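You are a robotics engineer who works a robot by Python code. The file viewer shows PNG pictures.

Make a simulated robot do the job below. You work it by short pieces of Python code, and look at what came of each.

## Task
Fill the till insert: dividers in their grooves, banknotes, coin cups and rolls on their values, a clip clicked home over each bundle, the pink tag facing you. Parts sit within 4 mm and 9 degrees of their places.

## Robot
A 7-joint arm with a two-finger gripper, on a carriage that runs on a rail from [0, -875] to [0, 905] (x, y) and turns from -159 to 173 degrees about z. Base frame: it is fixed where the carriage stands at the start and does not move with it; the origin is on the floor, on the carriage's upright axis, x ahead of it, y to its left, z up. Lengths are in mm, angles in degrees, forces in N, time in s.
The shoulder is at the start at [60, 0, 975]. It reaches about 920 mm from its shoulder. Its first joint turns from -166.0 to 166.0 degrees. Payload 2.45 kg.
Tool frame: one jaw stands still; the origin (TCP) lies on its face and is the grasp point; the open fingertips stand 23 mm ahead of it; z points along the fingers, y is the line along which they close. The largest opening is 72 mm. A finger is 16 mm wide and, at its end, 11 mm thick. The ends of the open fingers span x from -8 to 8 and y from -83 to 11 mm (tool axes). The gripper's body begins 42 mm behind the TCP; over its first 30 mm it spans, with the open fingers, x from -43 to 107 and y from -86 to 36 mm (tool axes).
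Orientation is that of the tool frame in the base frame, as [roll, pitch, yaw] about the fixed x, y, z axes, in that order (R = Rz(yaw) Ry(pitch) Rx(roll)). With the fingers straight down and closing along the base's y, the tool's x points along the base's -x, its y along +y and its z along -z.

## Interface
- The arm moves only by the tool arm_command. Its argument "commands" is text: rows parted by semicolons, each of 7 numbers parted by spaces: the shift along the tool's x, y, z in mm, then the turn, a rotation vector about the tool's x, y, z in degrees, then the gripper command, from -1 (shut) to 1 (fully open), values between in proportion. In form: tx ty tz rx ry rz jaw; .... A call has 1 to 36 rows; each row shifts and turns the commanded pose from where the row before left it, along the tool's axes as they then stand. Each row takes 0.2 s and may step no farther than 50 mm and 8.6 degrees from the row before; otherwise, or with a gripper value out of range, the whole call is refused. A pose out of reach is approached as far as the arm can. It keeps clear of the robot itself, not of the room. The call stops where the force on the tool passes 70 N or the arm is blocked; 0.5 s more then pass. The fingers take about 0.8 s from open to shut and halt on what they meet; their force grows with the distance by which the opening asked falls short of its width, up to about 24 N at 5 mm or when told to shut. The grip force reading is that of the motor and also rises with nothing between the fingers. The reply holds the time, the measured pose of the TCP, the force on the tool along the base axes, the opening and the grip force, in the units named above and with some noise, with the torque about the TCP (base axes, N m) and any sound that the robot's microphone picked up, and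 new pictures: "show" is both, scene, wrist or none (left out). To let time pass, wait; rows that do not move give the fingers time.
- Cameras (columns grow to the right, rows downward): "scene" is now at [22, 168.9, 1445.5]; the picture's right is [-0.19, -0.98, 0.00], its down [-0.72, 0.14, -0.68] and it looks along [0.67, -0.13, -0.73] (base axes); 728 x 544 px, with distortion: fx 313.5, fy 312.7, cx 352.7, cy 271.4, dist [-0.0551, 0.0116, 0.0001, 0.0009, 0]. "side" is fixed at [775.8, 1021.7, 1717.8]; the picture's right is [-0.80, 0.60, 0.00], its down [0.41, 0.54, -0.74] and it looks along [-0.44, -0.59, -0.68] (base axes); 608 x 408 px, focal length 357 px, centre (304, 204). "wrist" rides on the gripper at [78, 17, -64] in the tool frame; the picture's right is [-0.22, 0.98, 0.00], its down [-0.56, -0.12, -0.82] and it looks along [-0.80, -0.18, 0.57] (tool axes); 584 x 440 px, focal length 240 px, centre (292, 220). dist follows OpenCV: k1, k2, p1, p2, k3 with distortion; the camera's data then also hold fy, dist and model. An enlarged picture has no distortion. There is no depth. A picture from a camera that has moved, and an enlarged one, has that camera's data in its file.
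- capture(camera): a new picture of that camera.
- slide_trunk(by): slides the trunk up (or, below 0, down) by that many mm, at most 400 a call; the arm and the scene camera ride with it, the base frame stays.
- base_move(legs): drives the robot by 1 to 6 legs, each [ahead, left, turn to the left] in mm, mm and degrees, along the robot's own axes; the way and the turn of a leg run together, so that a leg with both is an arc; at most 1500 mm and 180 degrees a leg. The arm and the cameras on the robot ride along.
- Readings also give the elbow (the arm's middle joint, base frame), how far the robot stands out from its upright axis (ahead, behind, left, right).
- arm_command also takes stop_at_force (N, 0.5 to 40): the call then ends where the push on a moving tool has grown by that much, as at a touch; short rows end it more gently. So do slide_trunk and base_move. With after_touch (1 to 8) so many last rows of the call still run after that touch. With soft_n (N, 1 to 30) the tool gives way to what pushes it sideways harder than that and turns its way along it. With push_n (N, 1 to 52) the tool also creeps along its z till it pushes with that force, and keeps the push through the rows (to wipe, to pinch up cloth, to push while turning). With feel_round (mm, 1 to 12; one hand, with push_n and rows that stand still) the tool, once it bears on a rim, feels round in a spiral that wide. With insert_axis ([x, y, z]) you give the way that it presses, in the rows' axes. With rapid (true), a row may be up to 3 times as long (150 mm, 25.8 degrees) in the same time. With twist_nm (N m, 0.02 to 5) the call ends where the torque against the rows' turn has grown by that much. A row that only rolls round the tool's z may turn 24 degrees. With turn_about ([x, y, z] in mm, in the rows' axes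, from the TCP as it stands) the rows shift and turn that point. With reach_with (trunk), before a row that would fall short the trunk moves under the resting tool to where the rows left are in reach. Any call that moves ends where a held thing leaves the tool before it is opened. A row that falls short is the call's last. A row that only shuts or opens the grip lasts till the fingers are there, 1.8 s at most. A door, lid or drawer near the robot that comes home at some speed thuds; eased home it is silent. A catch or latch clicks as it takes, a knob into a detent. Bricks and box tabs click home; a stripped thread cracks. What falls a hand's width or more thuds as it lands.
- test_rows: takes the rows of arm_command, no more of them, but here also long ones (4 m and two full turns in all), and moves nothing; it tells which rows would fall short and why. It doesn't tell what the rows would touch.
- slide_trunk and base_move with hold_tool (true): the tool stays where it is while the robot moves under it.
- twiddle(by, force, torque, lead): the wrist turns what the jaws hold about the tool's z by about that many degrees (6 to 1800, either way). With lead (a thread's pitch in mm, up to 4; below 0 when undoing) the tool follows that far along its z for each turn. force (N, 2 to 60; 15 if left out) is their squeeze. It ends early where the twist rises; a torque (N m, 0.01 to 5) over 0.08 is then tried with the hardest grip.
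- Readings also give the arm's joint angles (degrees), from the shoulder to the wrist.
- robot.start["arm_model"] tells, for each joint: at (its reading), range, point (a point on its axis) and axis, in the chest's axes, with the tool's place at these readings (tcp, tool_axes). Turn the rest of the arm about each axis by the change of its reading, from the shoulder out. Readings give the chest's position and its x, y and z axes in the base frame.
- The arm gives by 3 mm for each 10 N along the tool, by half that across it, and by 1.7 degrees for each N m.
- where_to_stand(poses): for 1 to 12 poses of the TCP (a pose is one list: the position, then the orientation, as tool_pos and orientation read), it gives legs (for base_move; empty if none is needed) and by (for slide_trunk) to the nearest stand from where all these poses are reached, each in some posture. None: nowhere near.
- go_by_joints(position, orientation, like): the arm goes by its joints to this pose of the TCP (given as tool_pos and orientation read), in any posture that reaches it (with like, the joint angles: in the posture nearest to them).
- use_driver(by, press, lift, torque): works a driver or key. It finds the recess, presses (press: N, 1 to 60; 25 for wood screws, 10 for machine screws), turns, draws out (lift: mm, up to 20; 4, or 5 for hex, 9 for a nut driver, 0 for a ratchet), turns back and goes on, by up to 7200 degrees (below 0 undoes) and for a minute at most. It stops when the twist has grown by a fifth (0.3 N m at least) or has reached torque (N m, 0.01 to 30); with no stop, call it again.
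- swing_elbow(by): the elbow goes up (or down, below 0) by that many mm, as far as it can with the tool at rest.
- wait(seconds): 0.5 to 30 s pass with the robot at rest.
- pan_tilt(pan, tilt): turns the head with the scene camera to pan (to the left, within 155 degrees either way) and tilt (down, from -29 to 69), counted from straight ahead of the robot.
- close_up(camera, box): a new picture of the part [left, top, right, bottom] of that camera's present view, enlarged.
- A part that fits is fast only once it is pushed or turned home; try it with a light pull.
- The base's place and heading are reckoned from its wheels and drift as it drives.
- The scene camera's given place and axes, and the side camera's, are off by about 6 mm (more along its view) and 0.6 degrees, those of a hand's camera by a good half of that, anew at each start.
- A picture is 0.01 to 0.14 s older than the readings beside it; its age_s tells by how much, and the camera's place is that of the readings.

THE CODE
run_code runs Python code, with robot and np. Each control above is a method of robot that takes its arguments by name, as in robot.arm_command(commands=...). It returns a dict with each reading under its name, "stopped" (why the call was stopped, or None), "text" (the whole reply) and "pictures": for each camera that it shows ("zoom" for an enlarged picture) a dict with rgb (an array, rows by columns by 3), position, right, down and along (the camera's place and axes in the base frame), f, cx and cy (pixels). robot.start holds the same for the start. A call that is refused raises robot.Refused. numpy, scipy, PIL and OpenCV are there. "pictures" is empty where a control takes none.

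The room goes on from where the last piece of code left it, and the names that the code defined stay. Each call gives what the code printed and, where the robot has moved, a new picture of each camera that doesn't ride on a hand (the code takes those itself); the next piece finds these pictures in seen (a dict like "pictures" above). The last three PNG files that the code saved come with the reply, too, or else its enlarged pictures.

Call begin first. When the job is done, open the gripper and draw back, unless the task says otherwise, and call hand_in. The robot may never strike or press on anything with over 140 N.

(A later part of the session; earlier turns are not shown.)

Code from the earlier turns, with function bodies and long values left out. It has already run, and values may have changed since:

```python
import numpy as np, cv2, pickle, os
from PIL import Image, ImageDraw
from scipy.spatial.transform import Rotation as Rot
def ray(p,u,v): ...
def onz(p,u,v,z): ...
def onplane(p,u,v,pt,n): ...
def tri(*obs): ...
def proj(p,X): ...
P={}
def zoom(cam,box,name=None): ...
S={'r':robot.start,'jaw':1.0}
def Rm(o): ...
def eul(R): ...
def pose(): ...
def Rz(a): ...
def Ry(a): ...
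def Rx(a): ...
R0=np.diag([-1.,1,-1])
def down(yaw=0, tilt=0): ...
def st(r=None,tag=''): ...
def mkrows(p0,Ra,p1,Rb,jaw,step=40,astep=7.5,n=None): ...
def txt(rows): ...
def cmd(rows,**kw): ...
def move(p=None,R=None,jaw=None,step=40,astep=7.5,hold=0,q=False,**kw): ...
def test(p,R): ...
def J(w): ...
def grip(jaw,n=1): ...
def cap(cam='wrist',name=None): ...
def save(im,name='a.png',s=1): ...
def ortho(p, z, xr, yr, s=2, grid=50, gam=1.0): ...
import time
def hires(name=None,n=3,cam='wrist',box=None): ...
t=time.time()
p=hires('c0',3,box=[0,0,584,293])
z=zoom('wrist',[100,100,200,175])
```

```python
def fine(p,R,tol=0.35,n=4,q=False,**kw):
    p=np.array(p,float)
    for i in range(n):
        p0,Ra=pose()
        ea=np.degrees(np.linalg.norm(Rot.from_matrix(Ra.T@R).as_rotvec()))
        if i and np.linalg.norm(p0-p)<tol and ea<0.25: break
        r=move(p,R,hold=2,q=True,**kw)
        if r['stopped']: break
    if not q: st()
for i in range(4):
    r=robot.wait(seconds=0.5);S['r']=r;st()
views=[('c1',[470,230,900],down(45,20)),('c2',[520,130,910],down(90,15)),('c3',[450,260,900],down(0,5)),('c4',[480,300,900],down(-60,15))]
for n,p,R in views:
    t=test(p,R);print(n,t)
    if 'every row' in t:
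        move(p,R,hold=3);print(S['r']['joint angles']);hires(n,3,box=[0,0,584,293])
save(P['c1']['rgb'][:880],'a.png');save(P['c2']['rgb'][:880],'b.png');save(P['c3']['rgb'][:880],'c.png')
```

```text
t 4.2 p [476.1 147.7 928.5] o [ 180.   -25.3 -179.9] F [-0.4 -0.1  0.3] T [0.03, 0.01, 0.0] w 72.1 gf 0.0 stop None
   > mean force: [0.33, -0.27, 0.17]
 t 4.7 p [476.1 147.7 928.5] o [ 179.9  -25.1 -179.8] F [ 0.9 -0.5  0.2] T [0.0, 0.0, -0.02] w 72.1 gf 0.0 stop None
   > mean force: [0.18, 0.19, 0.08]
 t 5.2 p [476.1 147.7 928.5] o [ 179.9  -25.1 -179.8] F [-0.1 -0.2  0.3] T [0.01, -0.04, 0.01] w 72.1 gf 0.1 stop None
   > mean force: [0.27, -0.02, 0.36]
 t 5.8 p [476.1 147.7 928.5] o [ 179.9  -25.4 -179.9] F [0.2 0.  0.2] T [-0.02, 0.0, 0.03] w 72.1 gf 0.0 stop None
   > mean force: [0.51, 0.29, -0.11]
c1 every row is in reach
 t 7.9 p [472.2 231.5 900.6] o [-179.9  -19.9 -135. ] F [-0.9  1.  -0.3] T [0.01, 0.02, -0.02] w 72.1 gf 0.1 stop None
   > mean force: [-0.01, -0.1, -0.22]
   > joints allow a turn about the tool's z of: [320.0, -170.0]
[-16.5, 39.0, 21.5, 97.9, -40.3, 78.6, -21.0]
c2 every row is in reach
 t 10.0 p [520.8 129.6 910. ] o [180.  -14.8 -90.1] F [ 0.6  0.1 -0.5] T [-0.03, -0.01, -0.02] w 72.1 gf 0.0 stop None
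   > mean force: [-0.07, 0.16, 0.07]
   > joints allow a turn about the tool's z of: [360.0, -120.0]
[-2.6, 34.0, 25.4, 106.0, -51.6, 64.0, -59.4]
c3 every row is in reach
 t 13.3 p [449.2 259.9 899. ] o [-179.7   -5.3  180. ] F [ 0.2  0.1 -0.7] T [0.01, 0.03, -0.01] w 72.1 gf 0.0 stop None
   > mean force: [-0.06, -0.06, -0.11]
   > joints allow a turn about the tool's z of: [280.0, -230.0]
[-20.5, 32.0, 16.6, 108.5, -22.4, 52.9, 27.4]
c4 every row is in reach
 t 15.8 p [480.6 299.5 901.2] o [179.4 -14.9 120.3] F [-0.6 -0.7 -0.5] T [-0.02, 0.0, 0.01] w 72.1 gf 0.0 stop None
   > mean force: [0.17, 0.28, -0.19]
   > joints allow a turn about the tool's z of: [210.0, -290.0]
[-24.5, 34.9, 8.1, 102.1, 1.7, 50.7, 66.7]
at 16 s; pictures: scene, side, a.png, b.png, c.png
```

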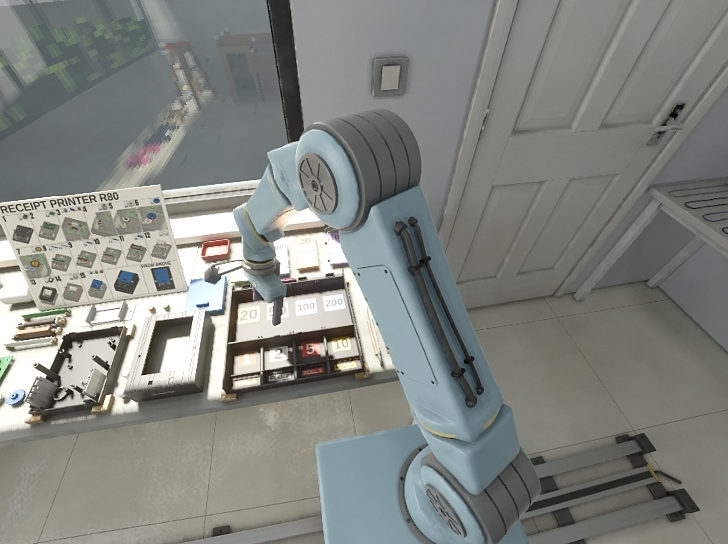

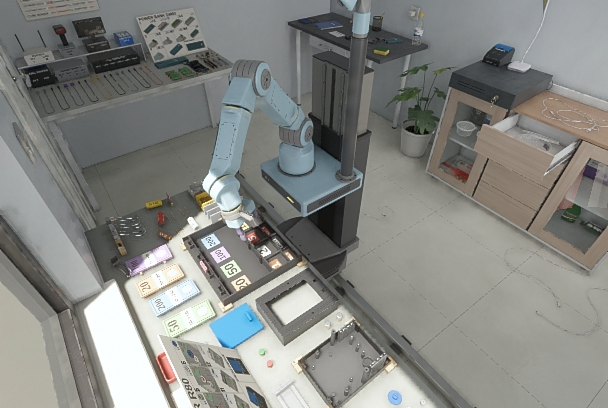

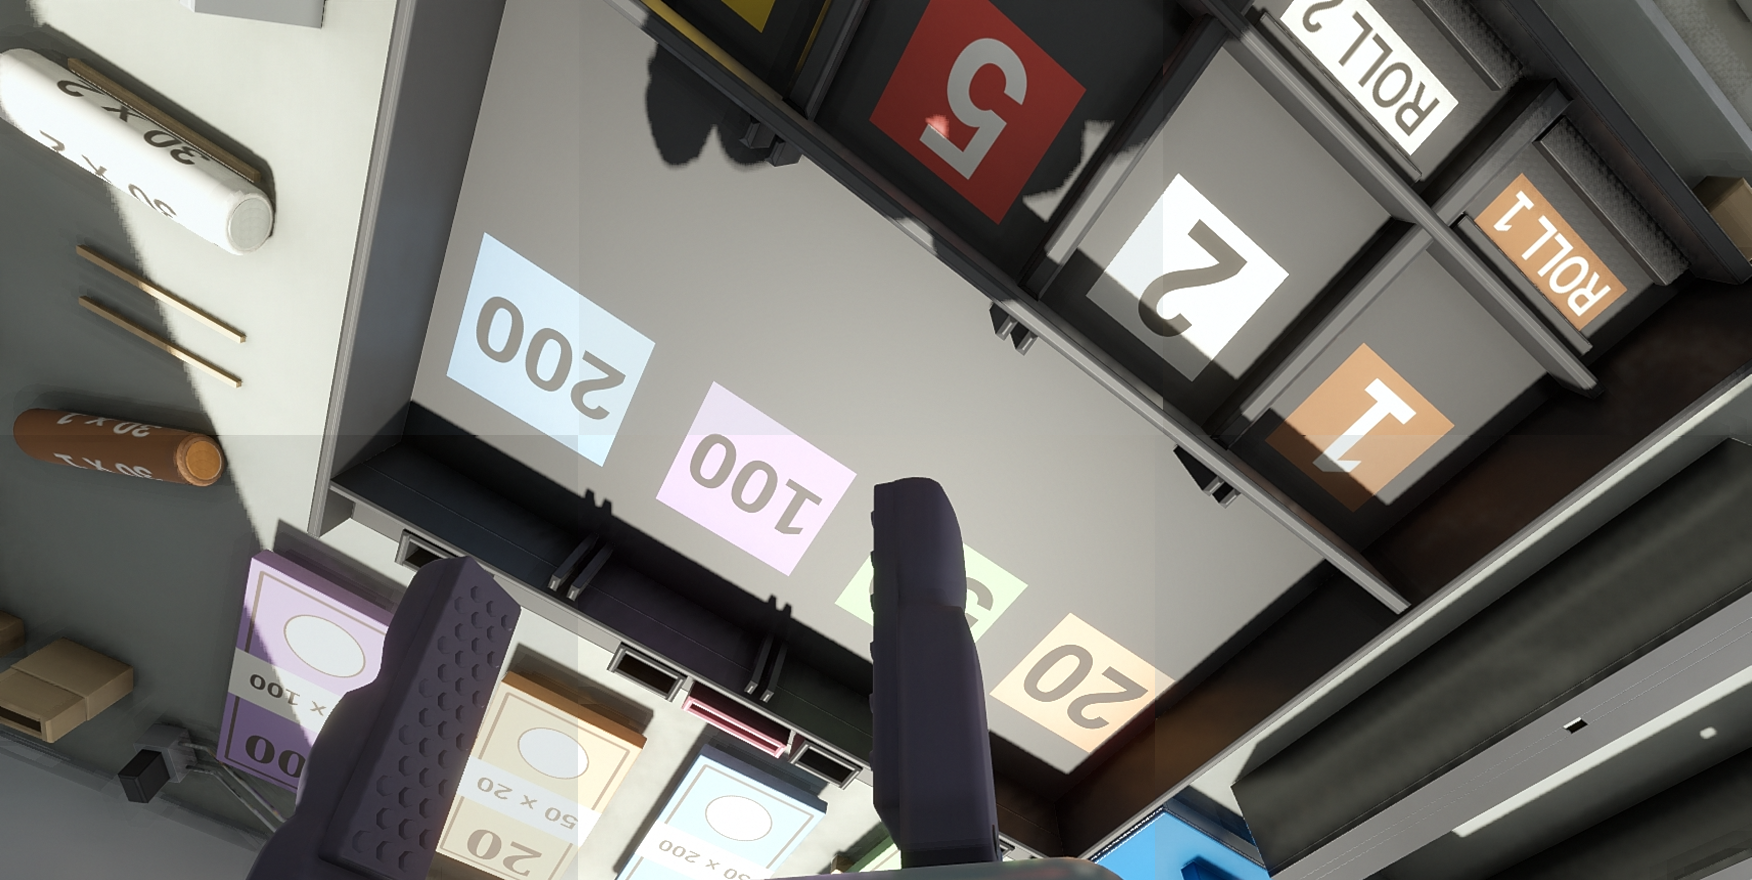

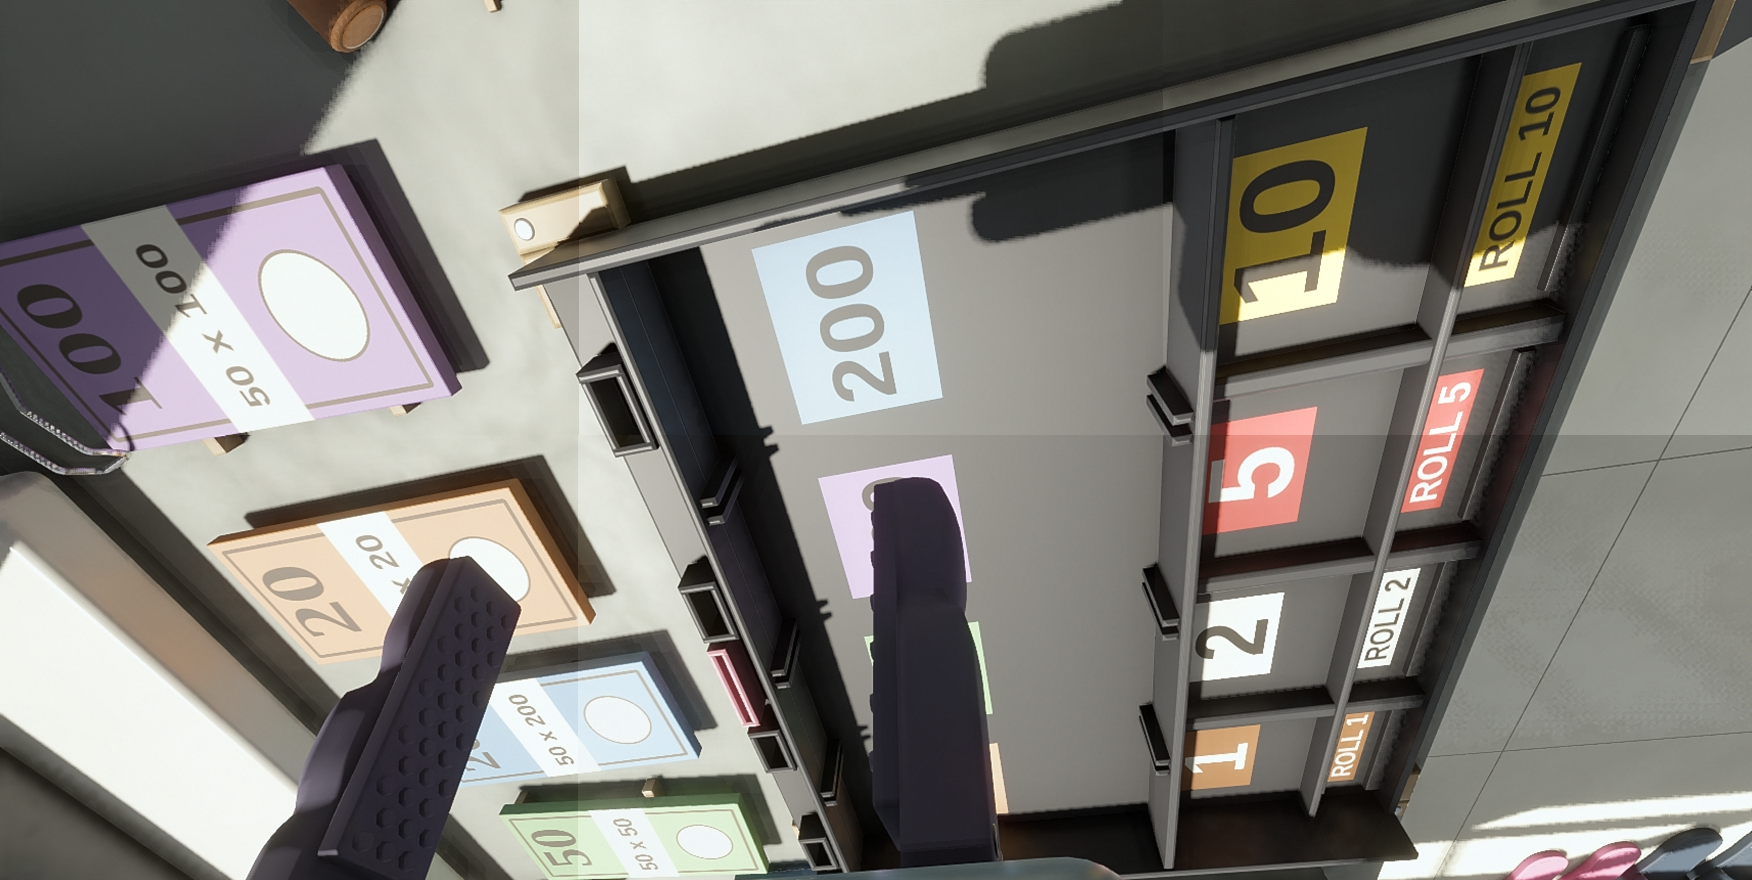

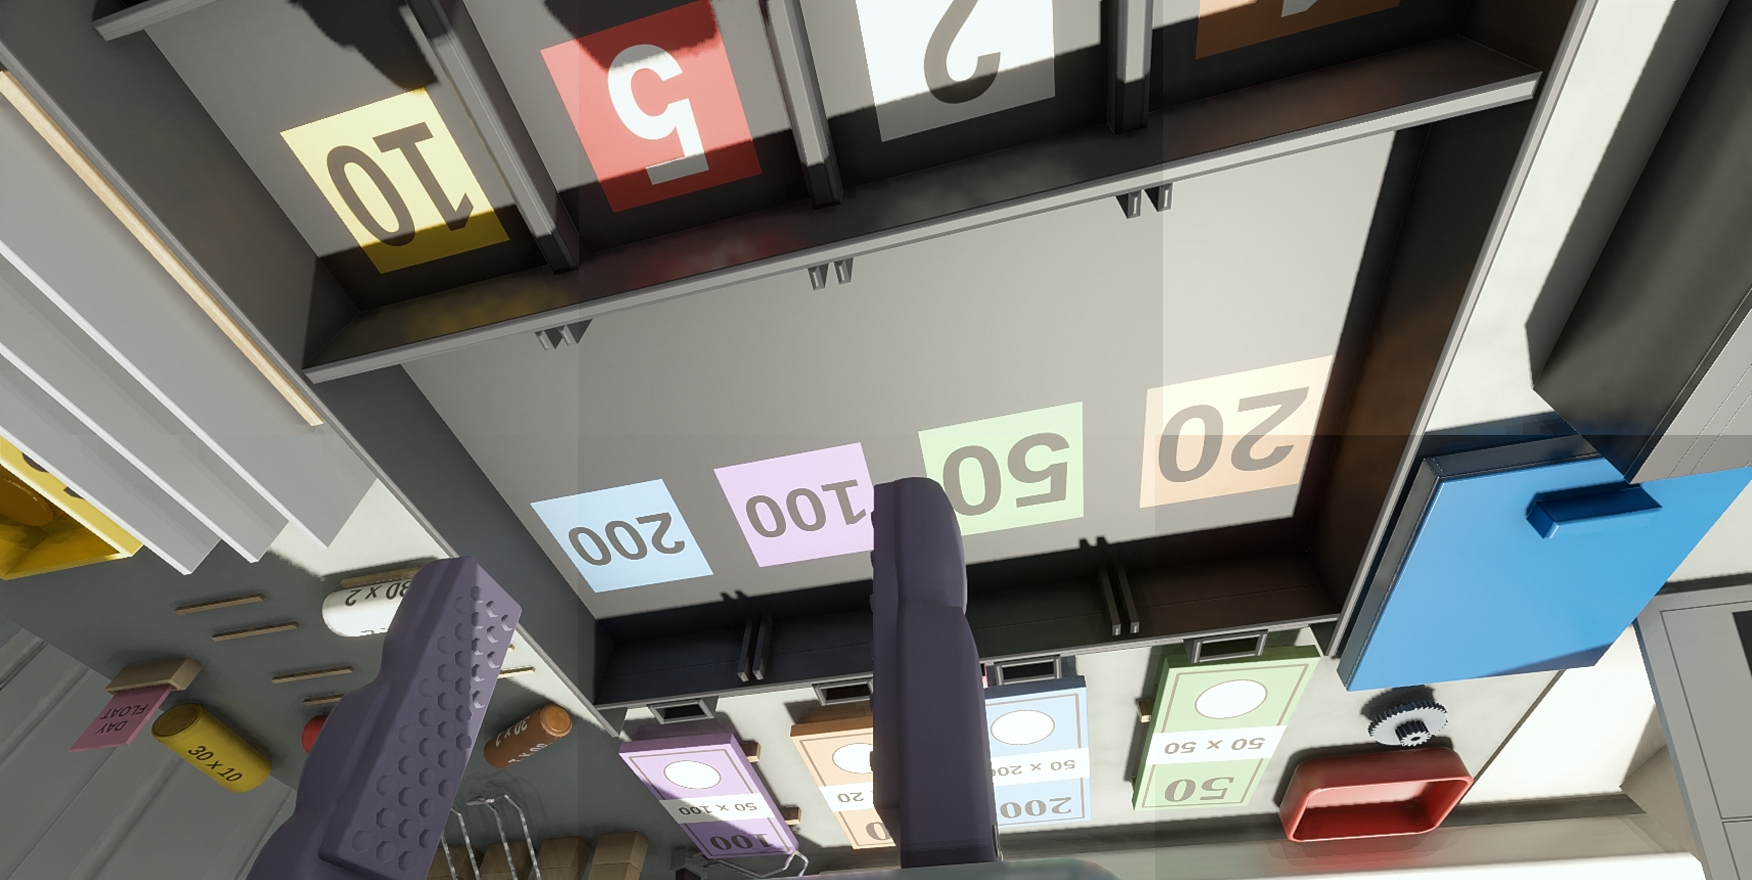

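```python
obs={'c0':{'100nr':(1017,481),'100nl':(1171,456),'100fl':(1170,579),'100fr':(1030,598),'50nr':(1232,445),'50nl':(1403,417),'50fl':(1383,550),'50fr':(1227,571),'20nr':(1471,405),'20fr':(1444,541),'200nr':(823,514),'200fr':(846,623),'200nl':(962,490),'200fl':(977,605),'10nr':(751,143),'10nl':(887,108),'10fl':(907,241),'10fr':(781,270),'5nr':(996,78),'5nl':(1149,38),'5fr':(1008,217),'2fr':(1265,158),'2fl':(1427,121)},
'c1':{'200nr':(485,233),'200nl':(655,342),'200fl':(603,466),'200fr':(447,375),'100nr':(714,381),'100nl':(857,473),'100fl':(791,576),'100fr':(656,498),'50fr':(836,603),'50nl':(1028,586),'20nr':(1071,613),'20fr':(991,692),'5nl':(1086,90),'5fl':(1001,224),'5fr':(870,121),'2nr':(1179,174),'2nl':(1289,274),'2fl':(1193,381),'2fr':(1086,295),'1nr':(1364,343),'1nl':(1454,425)},
'c2':{'200fr':(752,249),'200nr':(913,211),'200nl':(943,398),'200fl':(802,424),'100fr':(819,478),'100nr':(952,455),'10nr':(1367,127),'10nl':(1337,302),'5nr':(1317,407),'5nl':(1298,521),'2nr':(1284,592),'2nl':(1272,674),'1nr':(1260,725),'1nl':(1252,783)},
'c3':{'10nr':(280,131),'10fr':(381,273),'10fl':(509,240),'5nr':(541,48),'5fr':(614,212),'5fl':(761,175),'2fr':(882,141),'2fl':(1055,97),'200nr':(531,502),'200nl':(663,479),'200fl':(712,574),'200fr':(593,592),'100nr':(714,469),'100nl':(861,443),'100fr':(759,567),'50nr':(919,432),'50nl':(1082,402),'50fl':(1083,517),'20nr':(1148,390),'20fr':(1140,508)}}
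def subpix(p,uv,w=5):
    g=np.asarray(p['rgb']).max(2).astype(np.float32)
    c=cv2.cornerSubPix(g,np.array([[uv]],np.float32)-0.5,(w,w),(-1,-1),(3,40,0.01))[0,0]+0.5
    return c if np.linalg.norm(c-np.array(uv))<2.5 else np.array(uv,float)
for v in obs:
    for k in obs[v]: obs[v][k]=subpix(P[v],obs[v][k])
def camR(p):
    M=np.stack([p['right'],p['down'],p['along']],1);U,_,Vt=np.linalg.svd(M);return U@Vt
for v in ['c0','c1','c2','c3','c4']:
    p=P[v];print(v,np.round(p['tR'].T@(p['position']-p['tp']),2).tolist(),np.round(eul(p['tR'].T@camR(p)),2).tolist())
from scipy.optimize import least_squares
def corr(p,c):
    q=dict(p);Rc=camR(p);q['position']=p['position']+Rc@c[:3];Rn=Rc@Rot.from_rotvec(np.radians(c[3:6])).as_matrix()
    q['right'],q['down'],q['along']=Rn.T
    if len(c)>6:q['f']=p['f']*(1+c[6]/100)
    return q
def BA(obs,usef=False,pv=None):
    names=sorted({k for v in obs for k in obs[v] if sum(k in obs[w] for w in obs)>1})
    X0=np.array([tri(*[(P[v],*obs[v][k]) for v in obs if k in obs[v]])[0] for k in names])
    nv=len(obs)
    def res(x):
        c=x[:7].copy();X=x[7:7+X0.size].reshape(-1,3);r=[];e=x[7+X0.size:].reshape(-1,6)
        if not usef:c[6]=0
        for i,v in enumerate(obs):
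            q=corr(corr(P[v],c),e[i]);ks=[k for k in obs[v] if k in names]
            r.append((proj(q,X[[names.index(k) for k in ks]])-np.array([obs[v][k] for k in ks])).ravel()/0.7)
        r.append(x[:7]/np.array([3,3,3,.4,.4,.4,1]))
        r.append((e/np.array(pv or [.15,.15,.15,.05,.05,.05])).ravel())
        return np.concatenate(r)
    s=least_squares(res,np.r_[np.zeros(7),X0.ravel(),np.zeros(6*nv)],loss='soft_l1')
    cov=np.linalg.inv(s.jac.T@s.jac)
    print('c',np.round(s.x[:7],2).tolist(),'sd',np.round(np.sqrt(np.diag(cov))[:7],2).tolist(),'rms',np.sqrt(np.mean(s.fun**2)))
    print(np.round(s.x[7+X0.size:].reshape(-1,6),2).tolist())
    return s.x[:7],dict(zip(names,s.x[7:7+X0.size].reshape(-1,3)))
C,LB=BA(obs)
for k in LB:print(k,LB[k])
C2,_=BA(obs,True)
```

```text
c0 [78.18, 17.38, -62.04] [-55.08, -0.03, 102.52]
c1 [78.17, 17.07, -62.45] [-55.05, 0.05, 102.56]
c2 [79.45, 18.59, -60.2] [-54.97, -0.1, 102.42]
c3 [79.36, 16.78, -62.02] [-55.07, -0.01, 102.75]
c4 [77.17, 16.85, -60.94] [-55.02, -0.26, 102.62]
c [-0.23, -4.66, -4.42, -0.46, -0.24, 0.42, 0.0] sd [0.67, 1.45, 1.47, 0.19, 0.15, 0.23, 1.0] rms 0.6077375159636383
[[0.0, 0.01, 0.03, 0.0, 0.02, -0.01], [-0.08, -0.24, 0.11, 0.07, -0.05, -0.03], [0.0, 0.11, -0.06, -0.08, -0.01, 0.04], [0.07, 0.03, -0.07, -0.01, 0.03, 0.0]]
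100fl [565.6 235.1 738. ]
100fr [563.  177.2 742.6]
100nl [512.5 234.  743.2]
100nr [512.5 177.4 742.4]
10fl [425.5 150.9 742.7]
10fr [425.4 106.4 742.3]
10nl [389.1 151.  741.8]
10nr [389.1 106.4 742.1]
1nl [390.  384.4 742.5]
1nr [389.9 340.2 742.2]
200fl [562.9 156.  742.5]
200fr [562.2  99.3 743.1]
200nl [512.4 156.2 742.4]
200nr [512.   99.8 742.6]
20fr [563.1 332.4 743.6]
20nr [512.9 332.7 743.3]
2fl [426.2 305.9 743.3]
2fr [426.1 261.6 743.2]
2nl [389.7 306.9 742.2]
2nr [389.5 262.  742.5]
50fl [563.3 311.3 743.4]
50fr [562.4 254.5 744.7]
50nl [512.8 311.5 743.6]
50nr [512.5 255.1 743.4]
5fl [425.3 228.8 744.9]
5fr [425.6 184.  742.9]
5nl [389.4 228.7 742.2]
5nr [389.2 184.3 741.7]
c [-0.26, -4.72, -4.74, -0.46, -0.23, 0.41, 0.21] sd [0.67, 1.44, 1.54, 0.19, 0.16, 0.23, 0.3] rms 0.6067780308032833
[[0.0, 0.01, 0.02, 0.0, 0.02, -0.01], [-0.08, -0.23, 0.1, 0.07, -0.06, -0.03], [0.01, 0.11, -0.06, -0.09, -0.0, 0.03], [0.06, 0.02, -0.06, -0.0, 0.02, 0.01]]
at 16 s; pictures: none, as the robot has not moved
```

```python
m0=np.array([78.,17,-64])
RM=np.mean([P[v]['tR'].T@camR(P[v]) for v in ['c0','c1','c2','c3','c4']],0);U,_,Vt=np.linalg.svd(RM);RM=U@Vt
def campose(p=None):
    p=p or cap()
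    R=camR(p)@RM.T
    return p['position']-R@m0,R
def chk(tag=''):
    pc,Rc=campose();p,R=pose();print(tag,'read',p,'cam',pc,'diff',pc-p,np.round(eul(Rc),2).tolist(),S['r']['chest position'])
chk()
move([480,200,900],down(0,0),hold=3,q=True);chk('A')
for d in [(10,0,0),(0,10,0),(0,0,10),(-10,-10,-10),(1,0,0),(1,0,0),(-1,0,0),(-1,0,0),(0,45,0),(0,-45,0)]:
    cmd([list(R0.T@np.array(d,float))+[0,0,0,1]]+[[0]*6+[1]]*3);chk(str(d))
```

```text
read [480.6 299.5 901.2] cam [480.2 299.4 898. ] diff [-0.4 -0.1 -3.2] [179.59, -14.96, 120.26] [1.6, 1.0, 974.8]
A read [479.8 201.2 898.1] cam [478.5 201.  897.4] diff [-1.3 -0.2 -0.7] [179.94, -0.19, 179.82] [1.6, 1.0, 974.8]
(10, 0, 0) read [490.3 199.3 900. ] cam [488.7 200.5 897.5] diff [-1.6  1.2 -2.5] [179.93, -0.14, 179.84] [1.6, 1.0, 974.8]
(0, 10, 0) read [489.4 209.9 899. ] cam [488.6 210.6 898.1] diff [-0.8  0.7 -0.9] [179.97, -0.17, 179.82] [1.6, 1.0, 974.8]
(0, 0, 10) read [490.6 209.5 909.2] cam [488.5 209.9 906.9] diff [-2.1  0.4 -2.3] [179.95, -0.23, 179.86] [1.6, 1.0, 975.0]
(-10, -10, -10) read [480.4 199.2 898.3] cam [479.6 199.5 897.1] diff [-0.8  0.3 -1.2] [179.87, -0.23, 179.91] [1.6, 1.0, 975.0]
(1, 0, 0) read [480.3 199.3 898.2] cam [479.6 199.7 897. ] diff [-0.7  0.4 -1.2] [179.88, -0.26, 179.91] [1.6, 1.0, 975.0]
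(1, 0, 0) read [481.5 199.6 899.4] cam [480.5 199.6 897.7] diff [-1.   0.  -1.7] [-179.95, -0.16, 179.91] [1.6, 1.0, 975.0]
(-1, 0, 0) read [480.8 200.5 899.3] cam [480.1 200.2 898.6] diff [-0.7 -0.3 -0.7] [179.95, -0.18, 179.84] [1.6, 1.0, 975.0]
(-1, 0, 0) read [479.9 200.3 900.1] cam [478.2 200.4 896.9] diff [-1.7  0.1 -3.2] [179.96, -0.13, 179.93] [1.6, 1.0, 975.0]
(0, 45, 0) read [478.1 242.4 900.7] cam [476.6 243.4 898.9] diff [-1.5  1.  -1.8] [179.99, -0.19, 179.84] [1.6, 1.0, 975.0]
(0, -45, 0) read [477.8 200.5 901.4] cam [478.  200.2 900.4] diff [ 0.2 -0.3 -1. ] [179.9, -0.21, 179.87] [1.6, 1.0, 975.0]
at 27 s; pictures: scene, side
```

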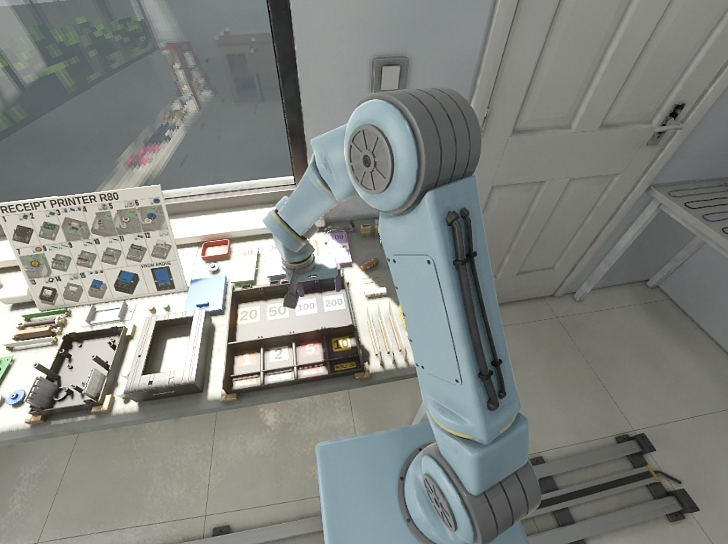

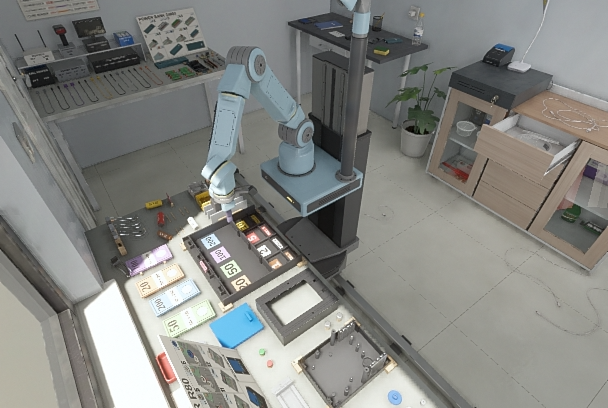

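```python
def raw_zoom_at(X,half=50,p=None):
    p=p or cap();uv=proj(corr(p,C),X)
    w=half;h=half*440/584
    u=np.clip(uv[0],w,584-w);v=np.clip(uv[1],h,440-h)
    return zoom('wrist',[u-w,v-h,u+w,v+h])
p=cap()
for d in [(0,0,0),(0,0,0),(3,0,0),(0,3,0),(0,0,3),(-3,-3,-3),(0.5,0,0),(0.5,0,0),(0,0.5,0),(0,0.5,0),(0,0.5,0),(0,0.5,0)]:
    cmd([list(R0.T@np.array(d,float))+[0,0,0,1]]+[[0]*6+[1]]*3)
    z=raw_zoom_at(LB['50nr'],50,p);q=corr(z,C)
    uv=proj(q,LB['50nr']);g=np.asarray(z['rgb']).max(2).astype(np.float32)
    c=cv2.cornerSubPix(g,np.array([[uv]],np.float32)-0.5,(12,12),(-1,-1),(3,40,0.01))[0,0]+0.5
    pc,Rc=campose(z)
    print(d,'read',pose()[0],'cam',pc,'corner',np.round(onz(q,*c,743),2).tolist())
save(z,'a.png')
```

```text
(0, 0, 0) read [477.8 200.7 901.3] cam [478.  200.4 900.3] corner [514.19, 255.98, 743.0]
(0, 0, 0) read [477.8 200.6 901.3] cam [478.  200.4 900.3] corner [514.18, 256.0, 743.0]
(3, 0, 0) read [481.  198.9 901.3] cam [481.  201.3 899. ] corner [512.69, 255.18, 743.0]
(0, 3, 0) read [481.6 202.8 900.4] cam [480.  203.2 898.2] corner [512.32, 255.54, 743.0]
(0, 0, 3) read [482.1 203.  903.3] cam [481.1 202.8 901.2] corner [513.8, 255.42, 743.0]
(-3, -3, -3) read [478.  200.1 899.5] cam [476.9 200.4 897.7] corner [512.86, 255.34, 743.0]
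(0.5, 0, 0) read [478.  200.1 899.4] cam [476.9 200.4 897.7] corner [512.89, 255.3, 743.0]
(0.5, 0, 0) read [479.  199.9 899.3] cam [478.1 198.8 897.8] corner [513.09, 254.96, 743.0]
(0, 0.5, 0) read [478.9 200.6 899.4] cam [477.9 201.  897.2] corner [512.56, 256.23, 743.0]
(0, 0.5, 0) read [478.9 200.6 899.4] cam [477.9 201.  897.2] corner [512.54, 256.3, 743.0]
(0, 0.5, 0) read [480.6 200.5 899.6] cam [478.7 201.3 897.6] corner [513.15, 255.55, 743.0]
(0, 0.5, 0) read [479.1 202.4 899.3] cam [478.2 202.3 897.8] corner [512.72, 255.8, 743.0]
at 38 s; pictures: scene, side, a.png
```

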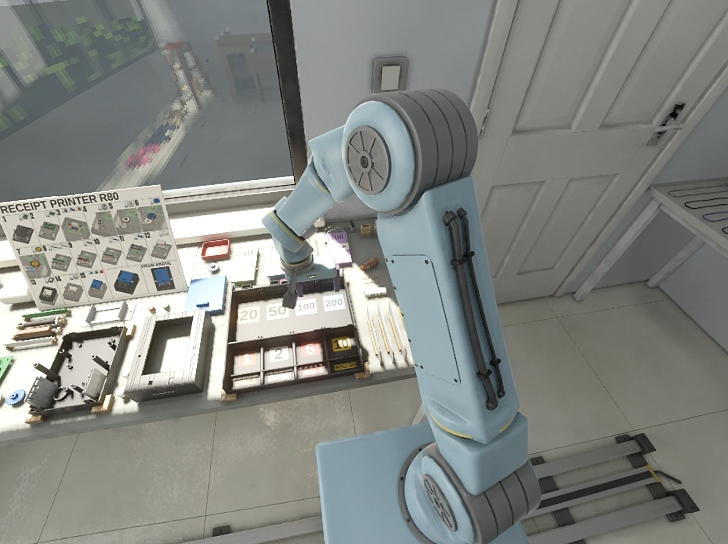

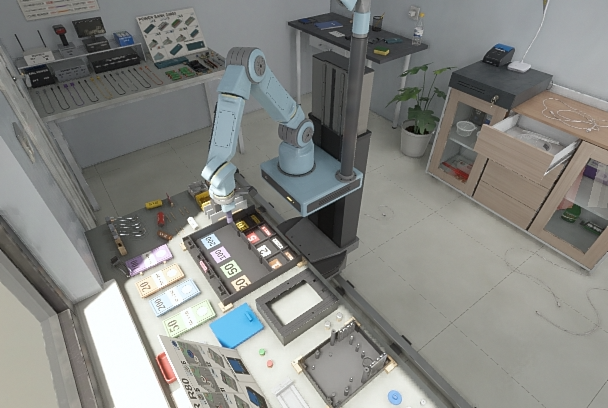

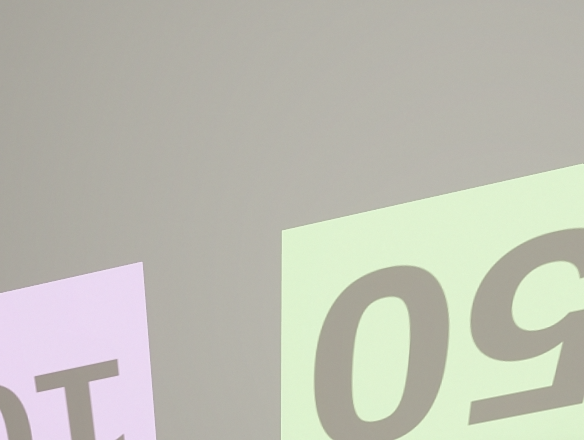

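```python
hires('c5',3,box=[0,0,584,293])
p,R=[700,20,880],down(0,-5)
print(test(p,R))
move(p,R,hold=3);print(S['r']['joint angles'])
hires('k0',3,box=[0,0,584,293]);save(P['k0']['rgb'][:880],'a.png')
```

```text
every row is in reach
 t 40.4 p [700.1  17.6 880.6] o [-179.8    5.1  179.7] F [-0.5 -0.3  0.4] T [0.02, -0.02, 0.01] w 72.1 gf 0.0 stop None
   > mean force: [0.33, -0.19, -0.08]
   > joints allow a turn about the tool's z of: [280.0, -180.0]
[4.5, 49.9, 11.4, 74.2, -28.0, 60.7, -6.7]
at 40 s; pictures: scene, side, a.png
```

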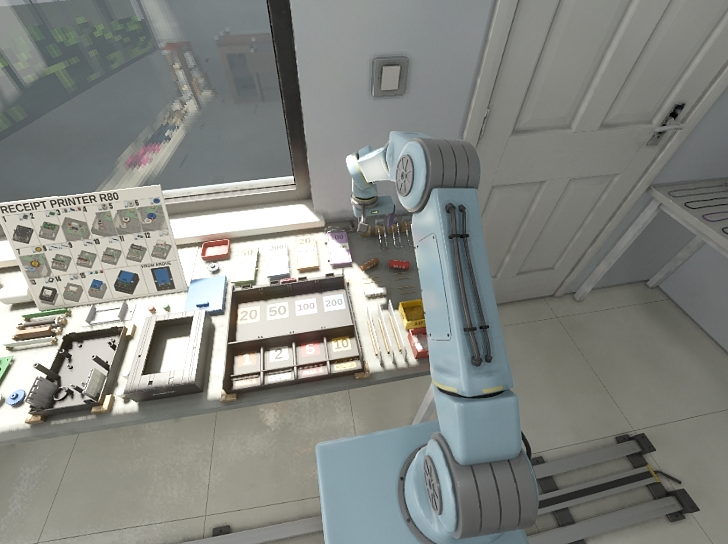

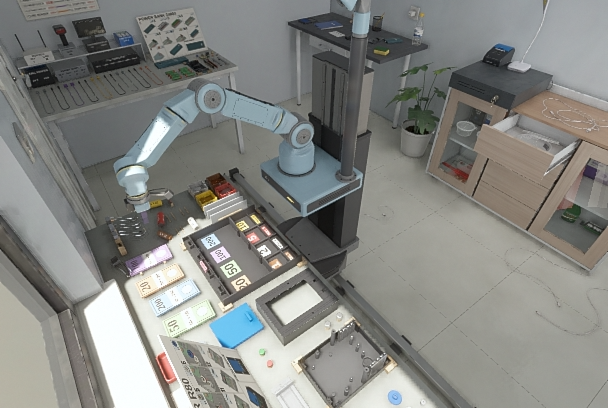

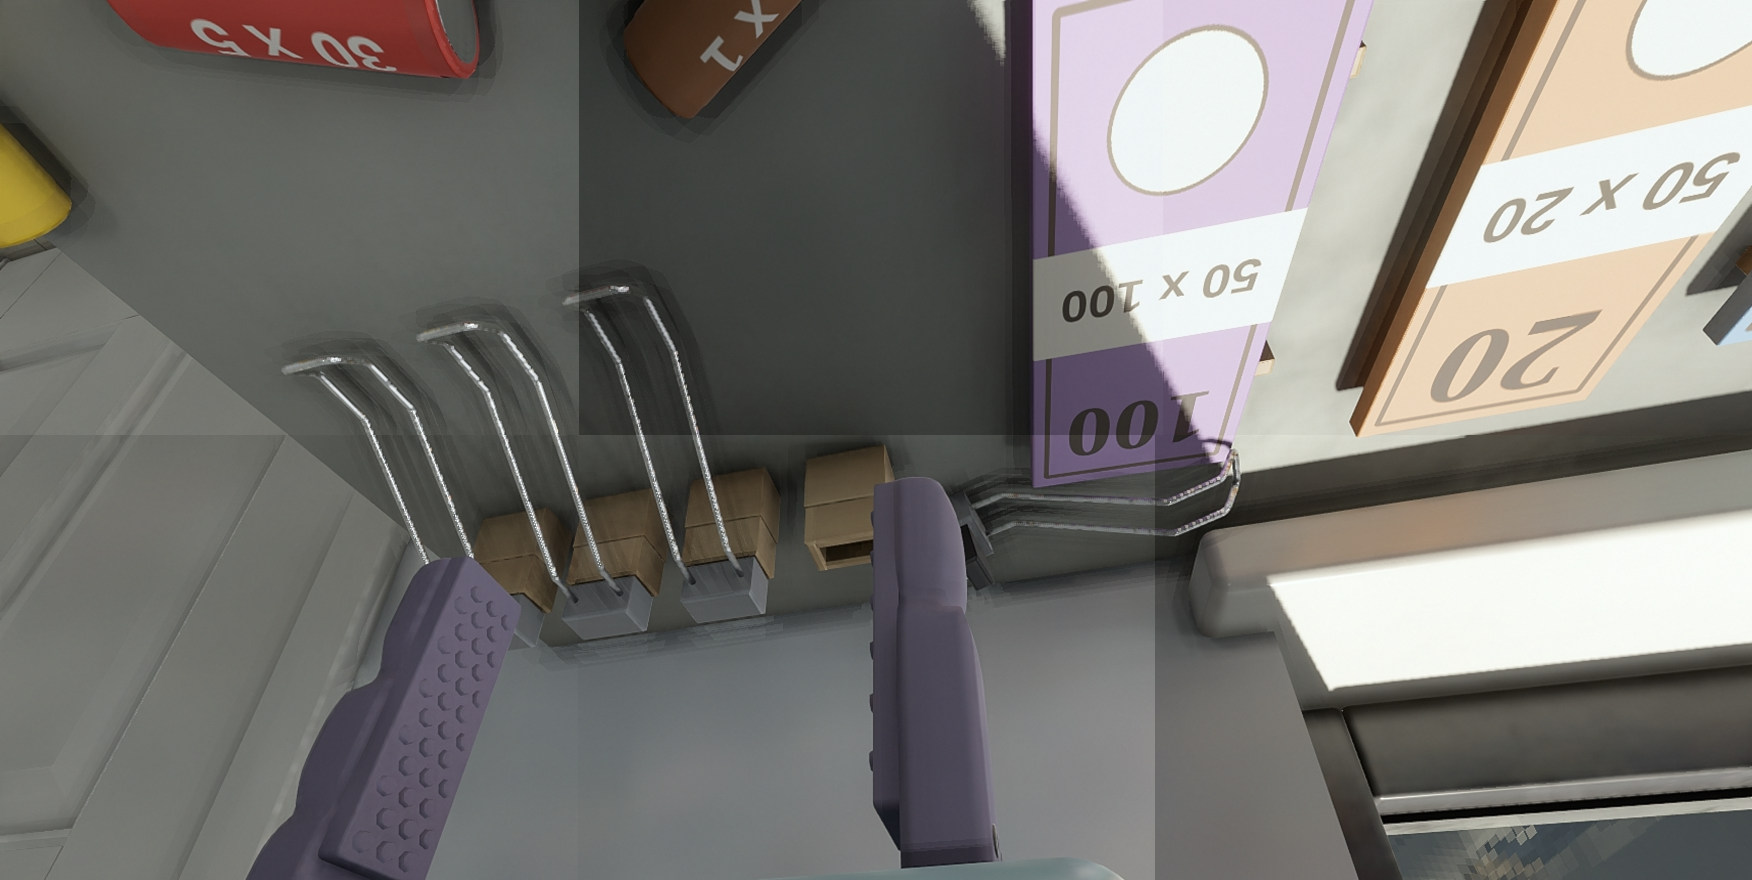

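```python
p,R=[700,85,880],down(0,-5)
move(p,R,hold=3)
hires('k1',3,box=[0,0,584,293]);save(P['k1']['rgb'][:880],'a.png')
p,R=[720,-60,880],down(60,-5)
print(test(p,R))
move([700,0,900],down(30,-5),q=True)
move(p,R,hold=3);print(S['r']['joint angles'])
hires('k2',3,box=[0,0,584,293]);save(P['k2']['rgb'][:880],'b.png')
```

```text
t 41.5 p [700.5  88.1 880. ] o [ 179.7    5.2 -179.9] F [ 0.6 -0.1  0.4] T [-0.02, 0.01, 0.0] w 72.1 gf 0.1 stop None
   > mean force: [-0.15, 0.34, -0.17]
   > joints allow a turn about the tool's z of: [270.0, -190.0]
every row is in reach
 t 44.2 p [720.3 -60.  880. ] o [ 180.     4.8 -120. ] F [ 0.3  0.5 -0.4] T [0.02, 0.01, 0.0] w 72.1 gf 0.1 stop None
   > mean force: [0.1, 0.23, 0.25]
   > joints allow a turn about the tool's z of: [340.0, -100.0]
[18.5, 56.9, 26.3, 63.5, -40.0, 72.7, -74.8]
at 44 s; pictures: scene, side, a.png, b.png
```

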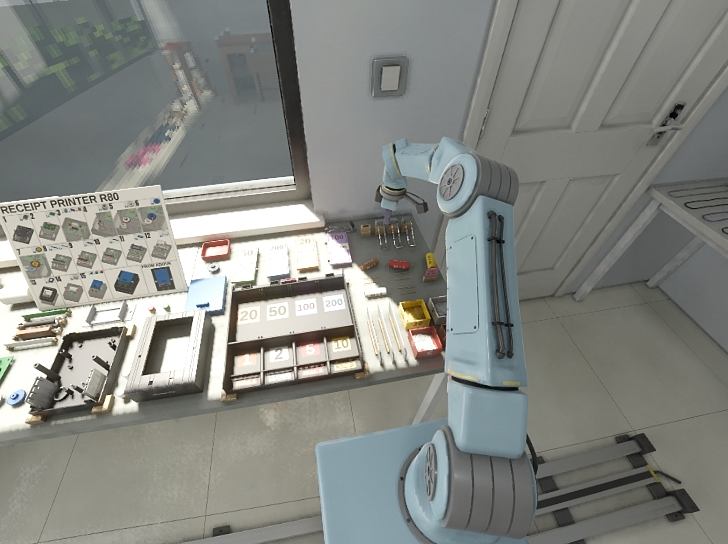

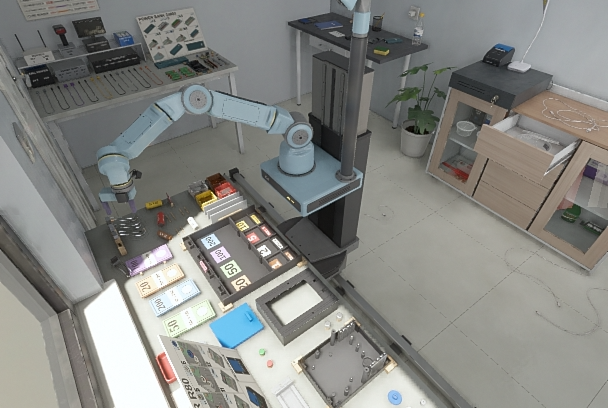

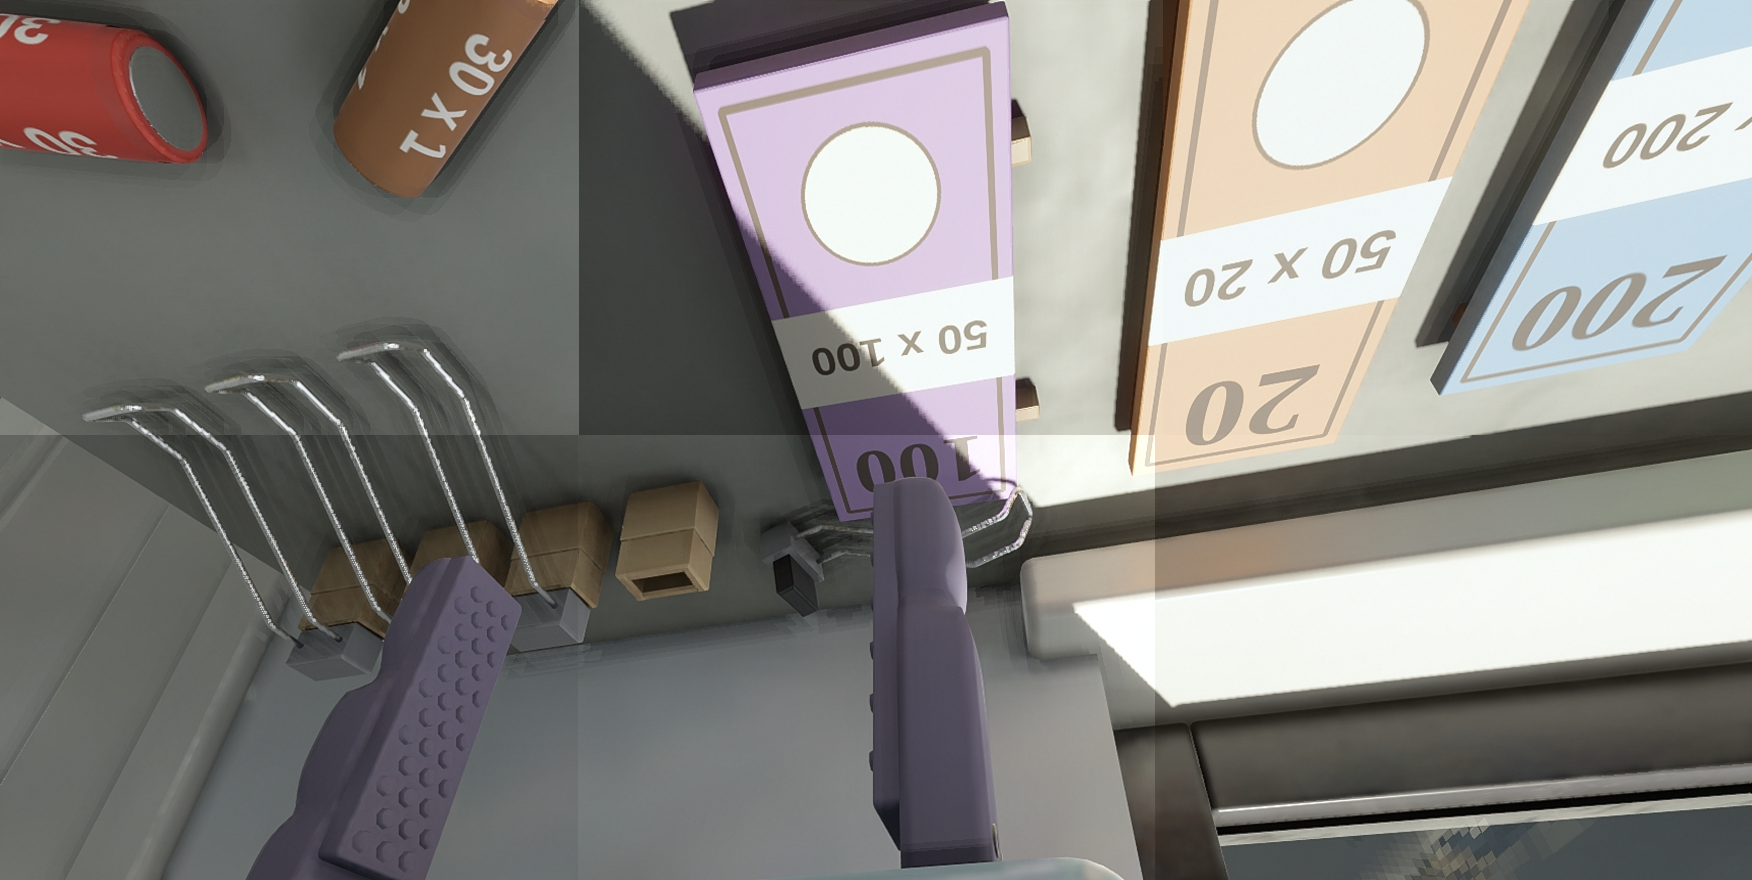

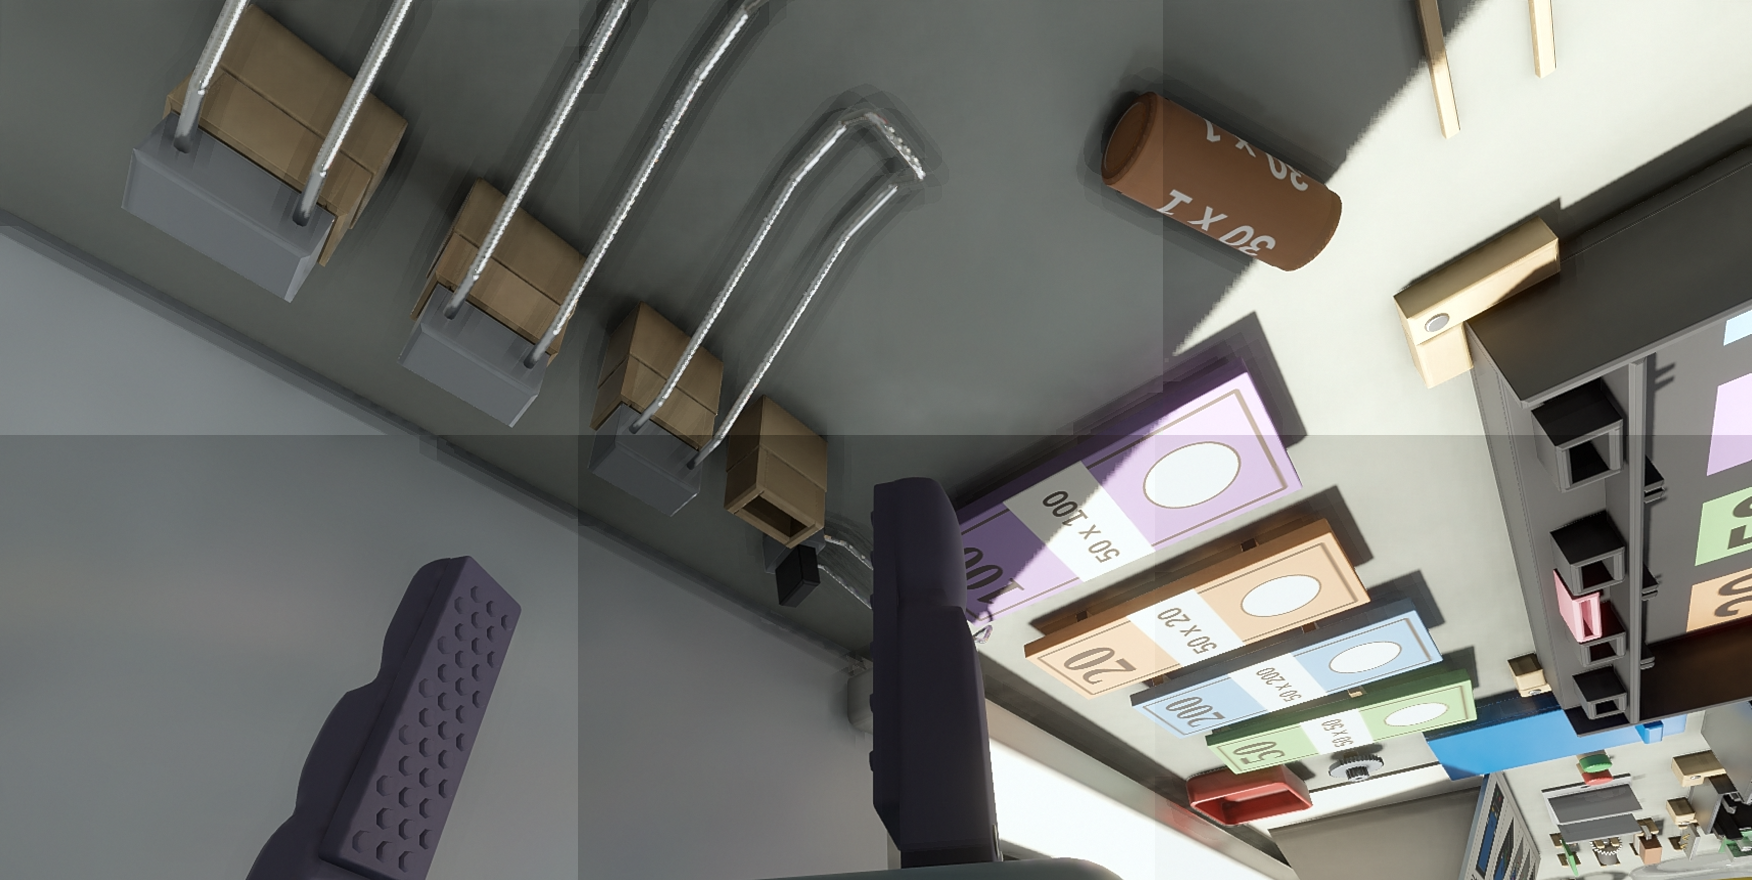

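```python
views=[('d1',[470,-70,900],down(90,15)),('d2',[560,-40,900],down(170,10)),('c6',[560,230,900],down(175,10))]
move([620,-60,920],down(60,0),q=True)
for n,p,R in views:
    t=test(p,R);print(n,t)
    if 'every row' in t:
        move(p,R,hold=3);print(S['r']['joint angles']);hires(n,3,box=[0,0,584,293])
save(P['d1']['rgb'][:880],'a.png');save(P['d2']['rgb'][:880],'b.png');save(P['c6']['rgb'][:880],'c.png')
```

```text
d1 every row is in reach
 t 46.9 p [467.6 -66.3 897.2] o [-179.8  -14.9  -90.1] F [-0.1  0.3  0.4] T [-0.03, 0.0, 0.01] w 72.1 gf 0.0 stop None
   > mean force: [-0.61, 0.06, -0.07]
   > joints allow a turn about the tool's z of: [360.0, -110.0]
[22.6, 26.3, 24.6, 123.4, -54.0, 46.6, -68.1]
d2 every row is in reach
 t 49.8 p [558.7 -44.5 899. ] o [179.9 -10.1 -10. ] F [0.5 0.2 0. ] T [0.01, -0.02, -0.01] w 72.1 gf 0.1 stop None
   > mean force: [-0.07, -0.2, -0.09]
   > joints allow a turn about the tool's z of: [360.0, -30.0]
[37.0, 37.7, 45.1, 111.0, -58.6, 45.6, -145.9]
c6 every row is in reach
 t 51.9 p [561.6 228.8 899. ] o [-179.8   -9.8   -5.1] F [ 0.1 -0.4  0.8] T [0.01, -0.02, 0.0] w 72.1 gf 0.1 stop None
   > mean force: [-0.37, 0.02, 0.02]
   > joints allow a turn about the tool's z of: [360.0, -50.0]
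[2.2, 43.4, 43.5, 99.1, -63.0, 56.5, -126.2]
at 52 s; pictures: scene, side, a.png, b.png, c.png
```

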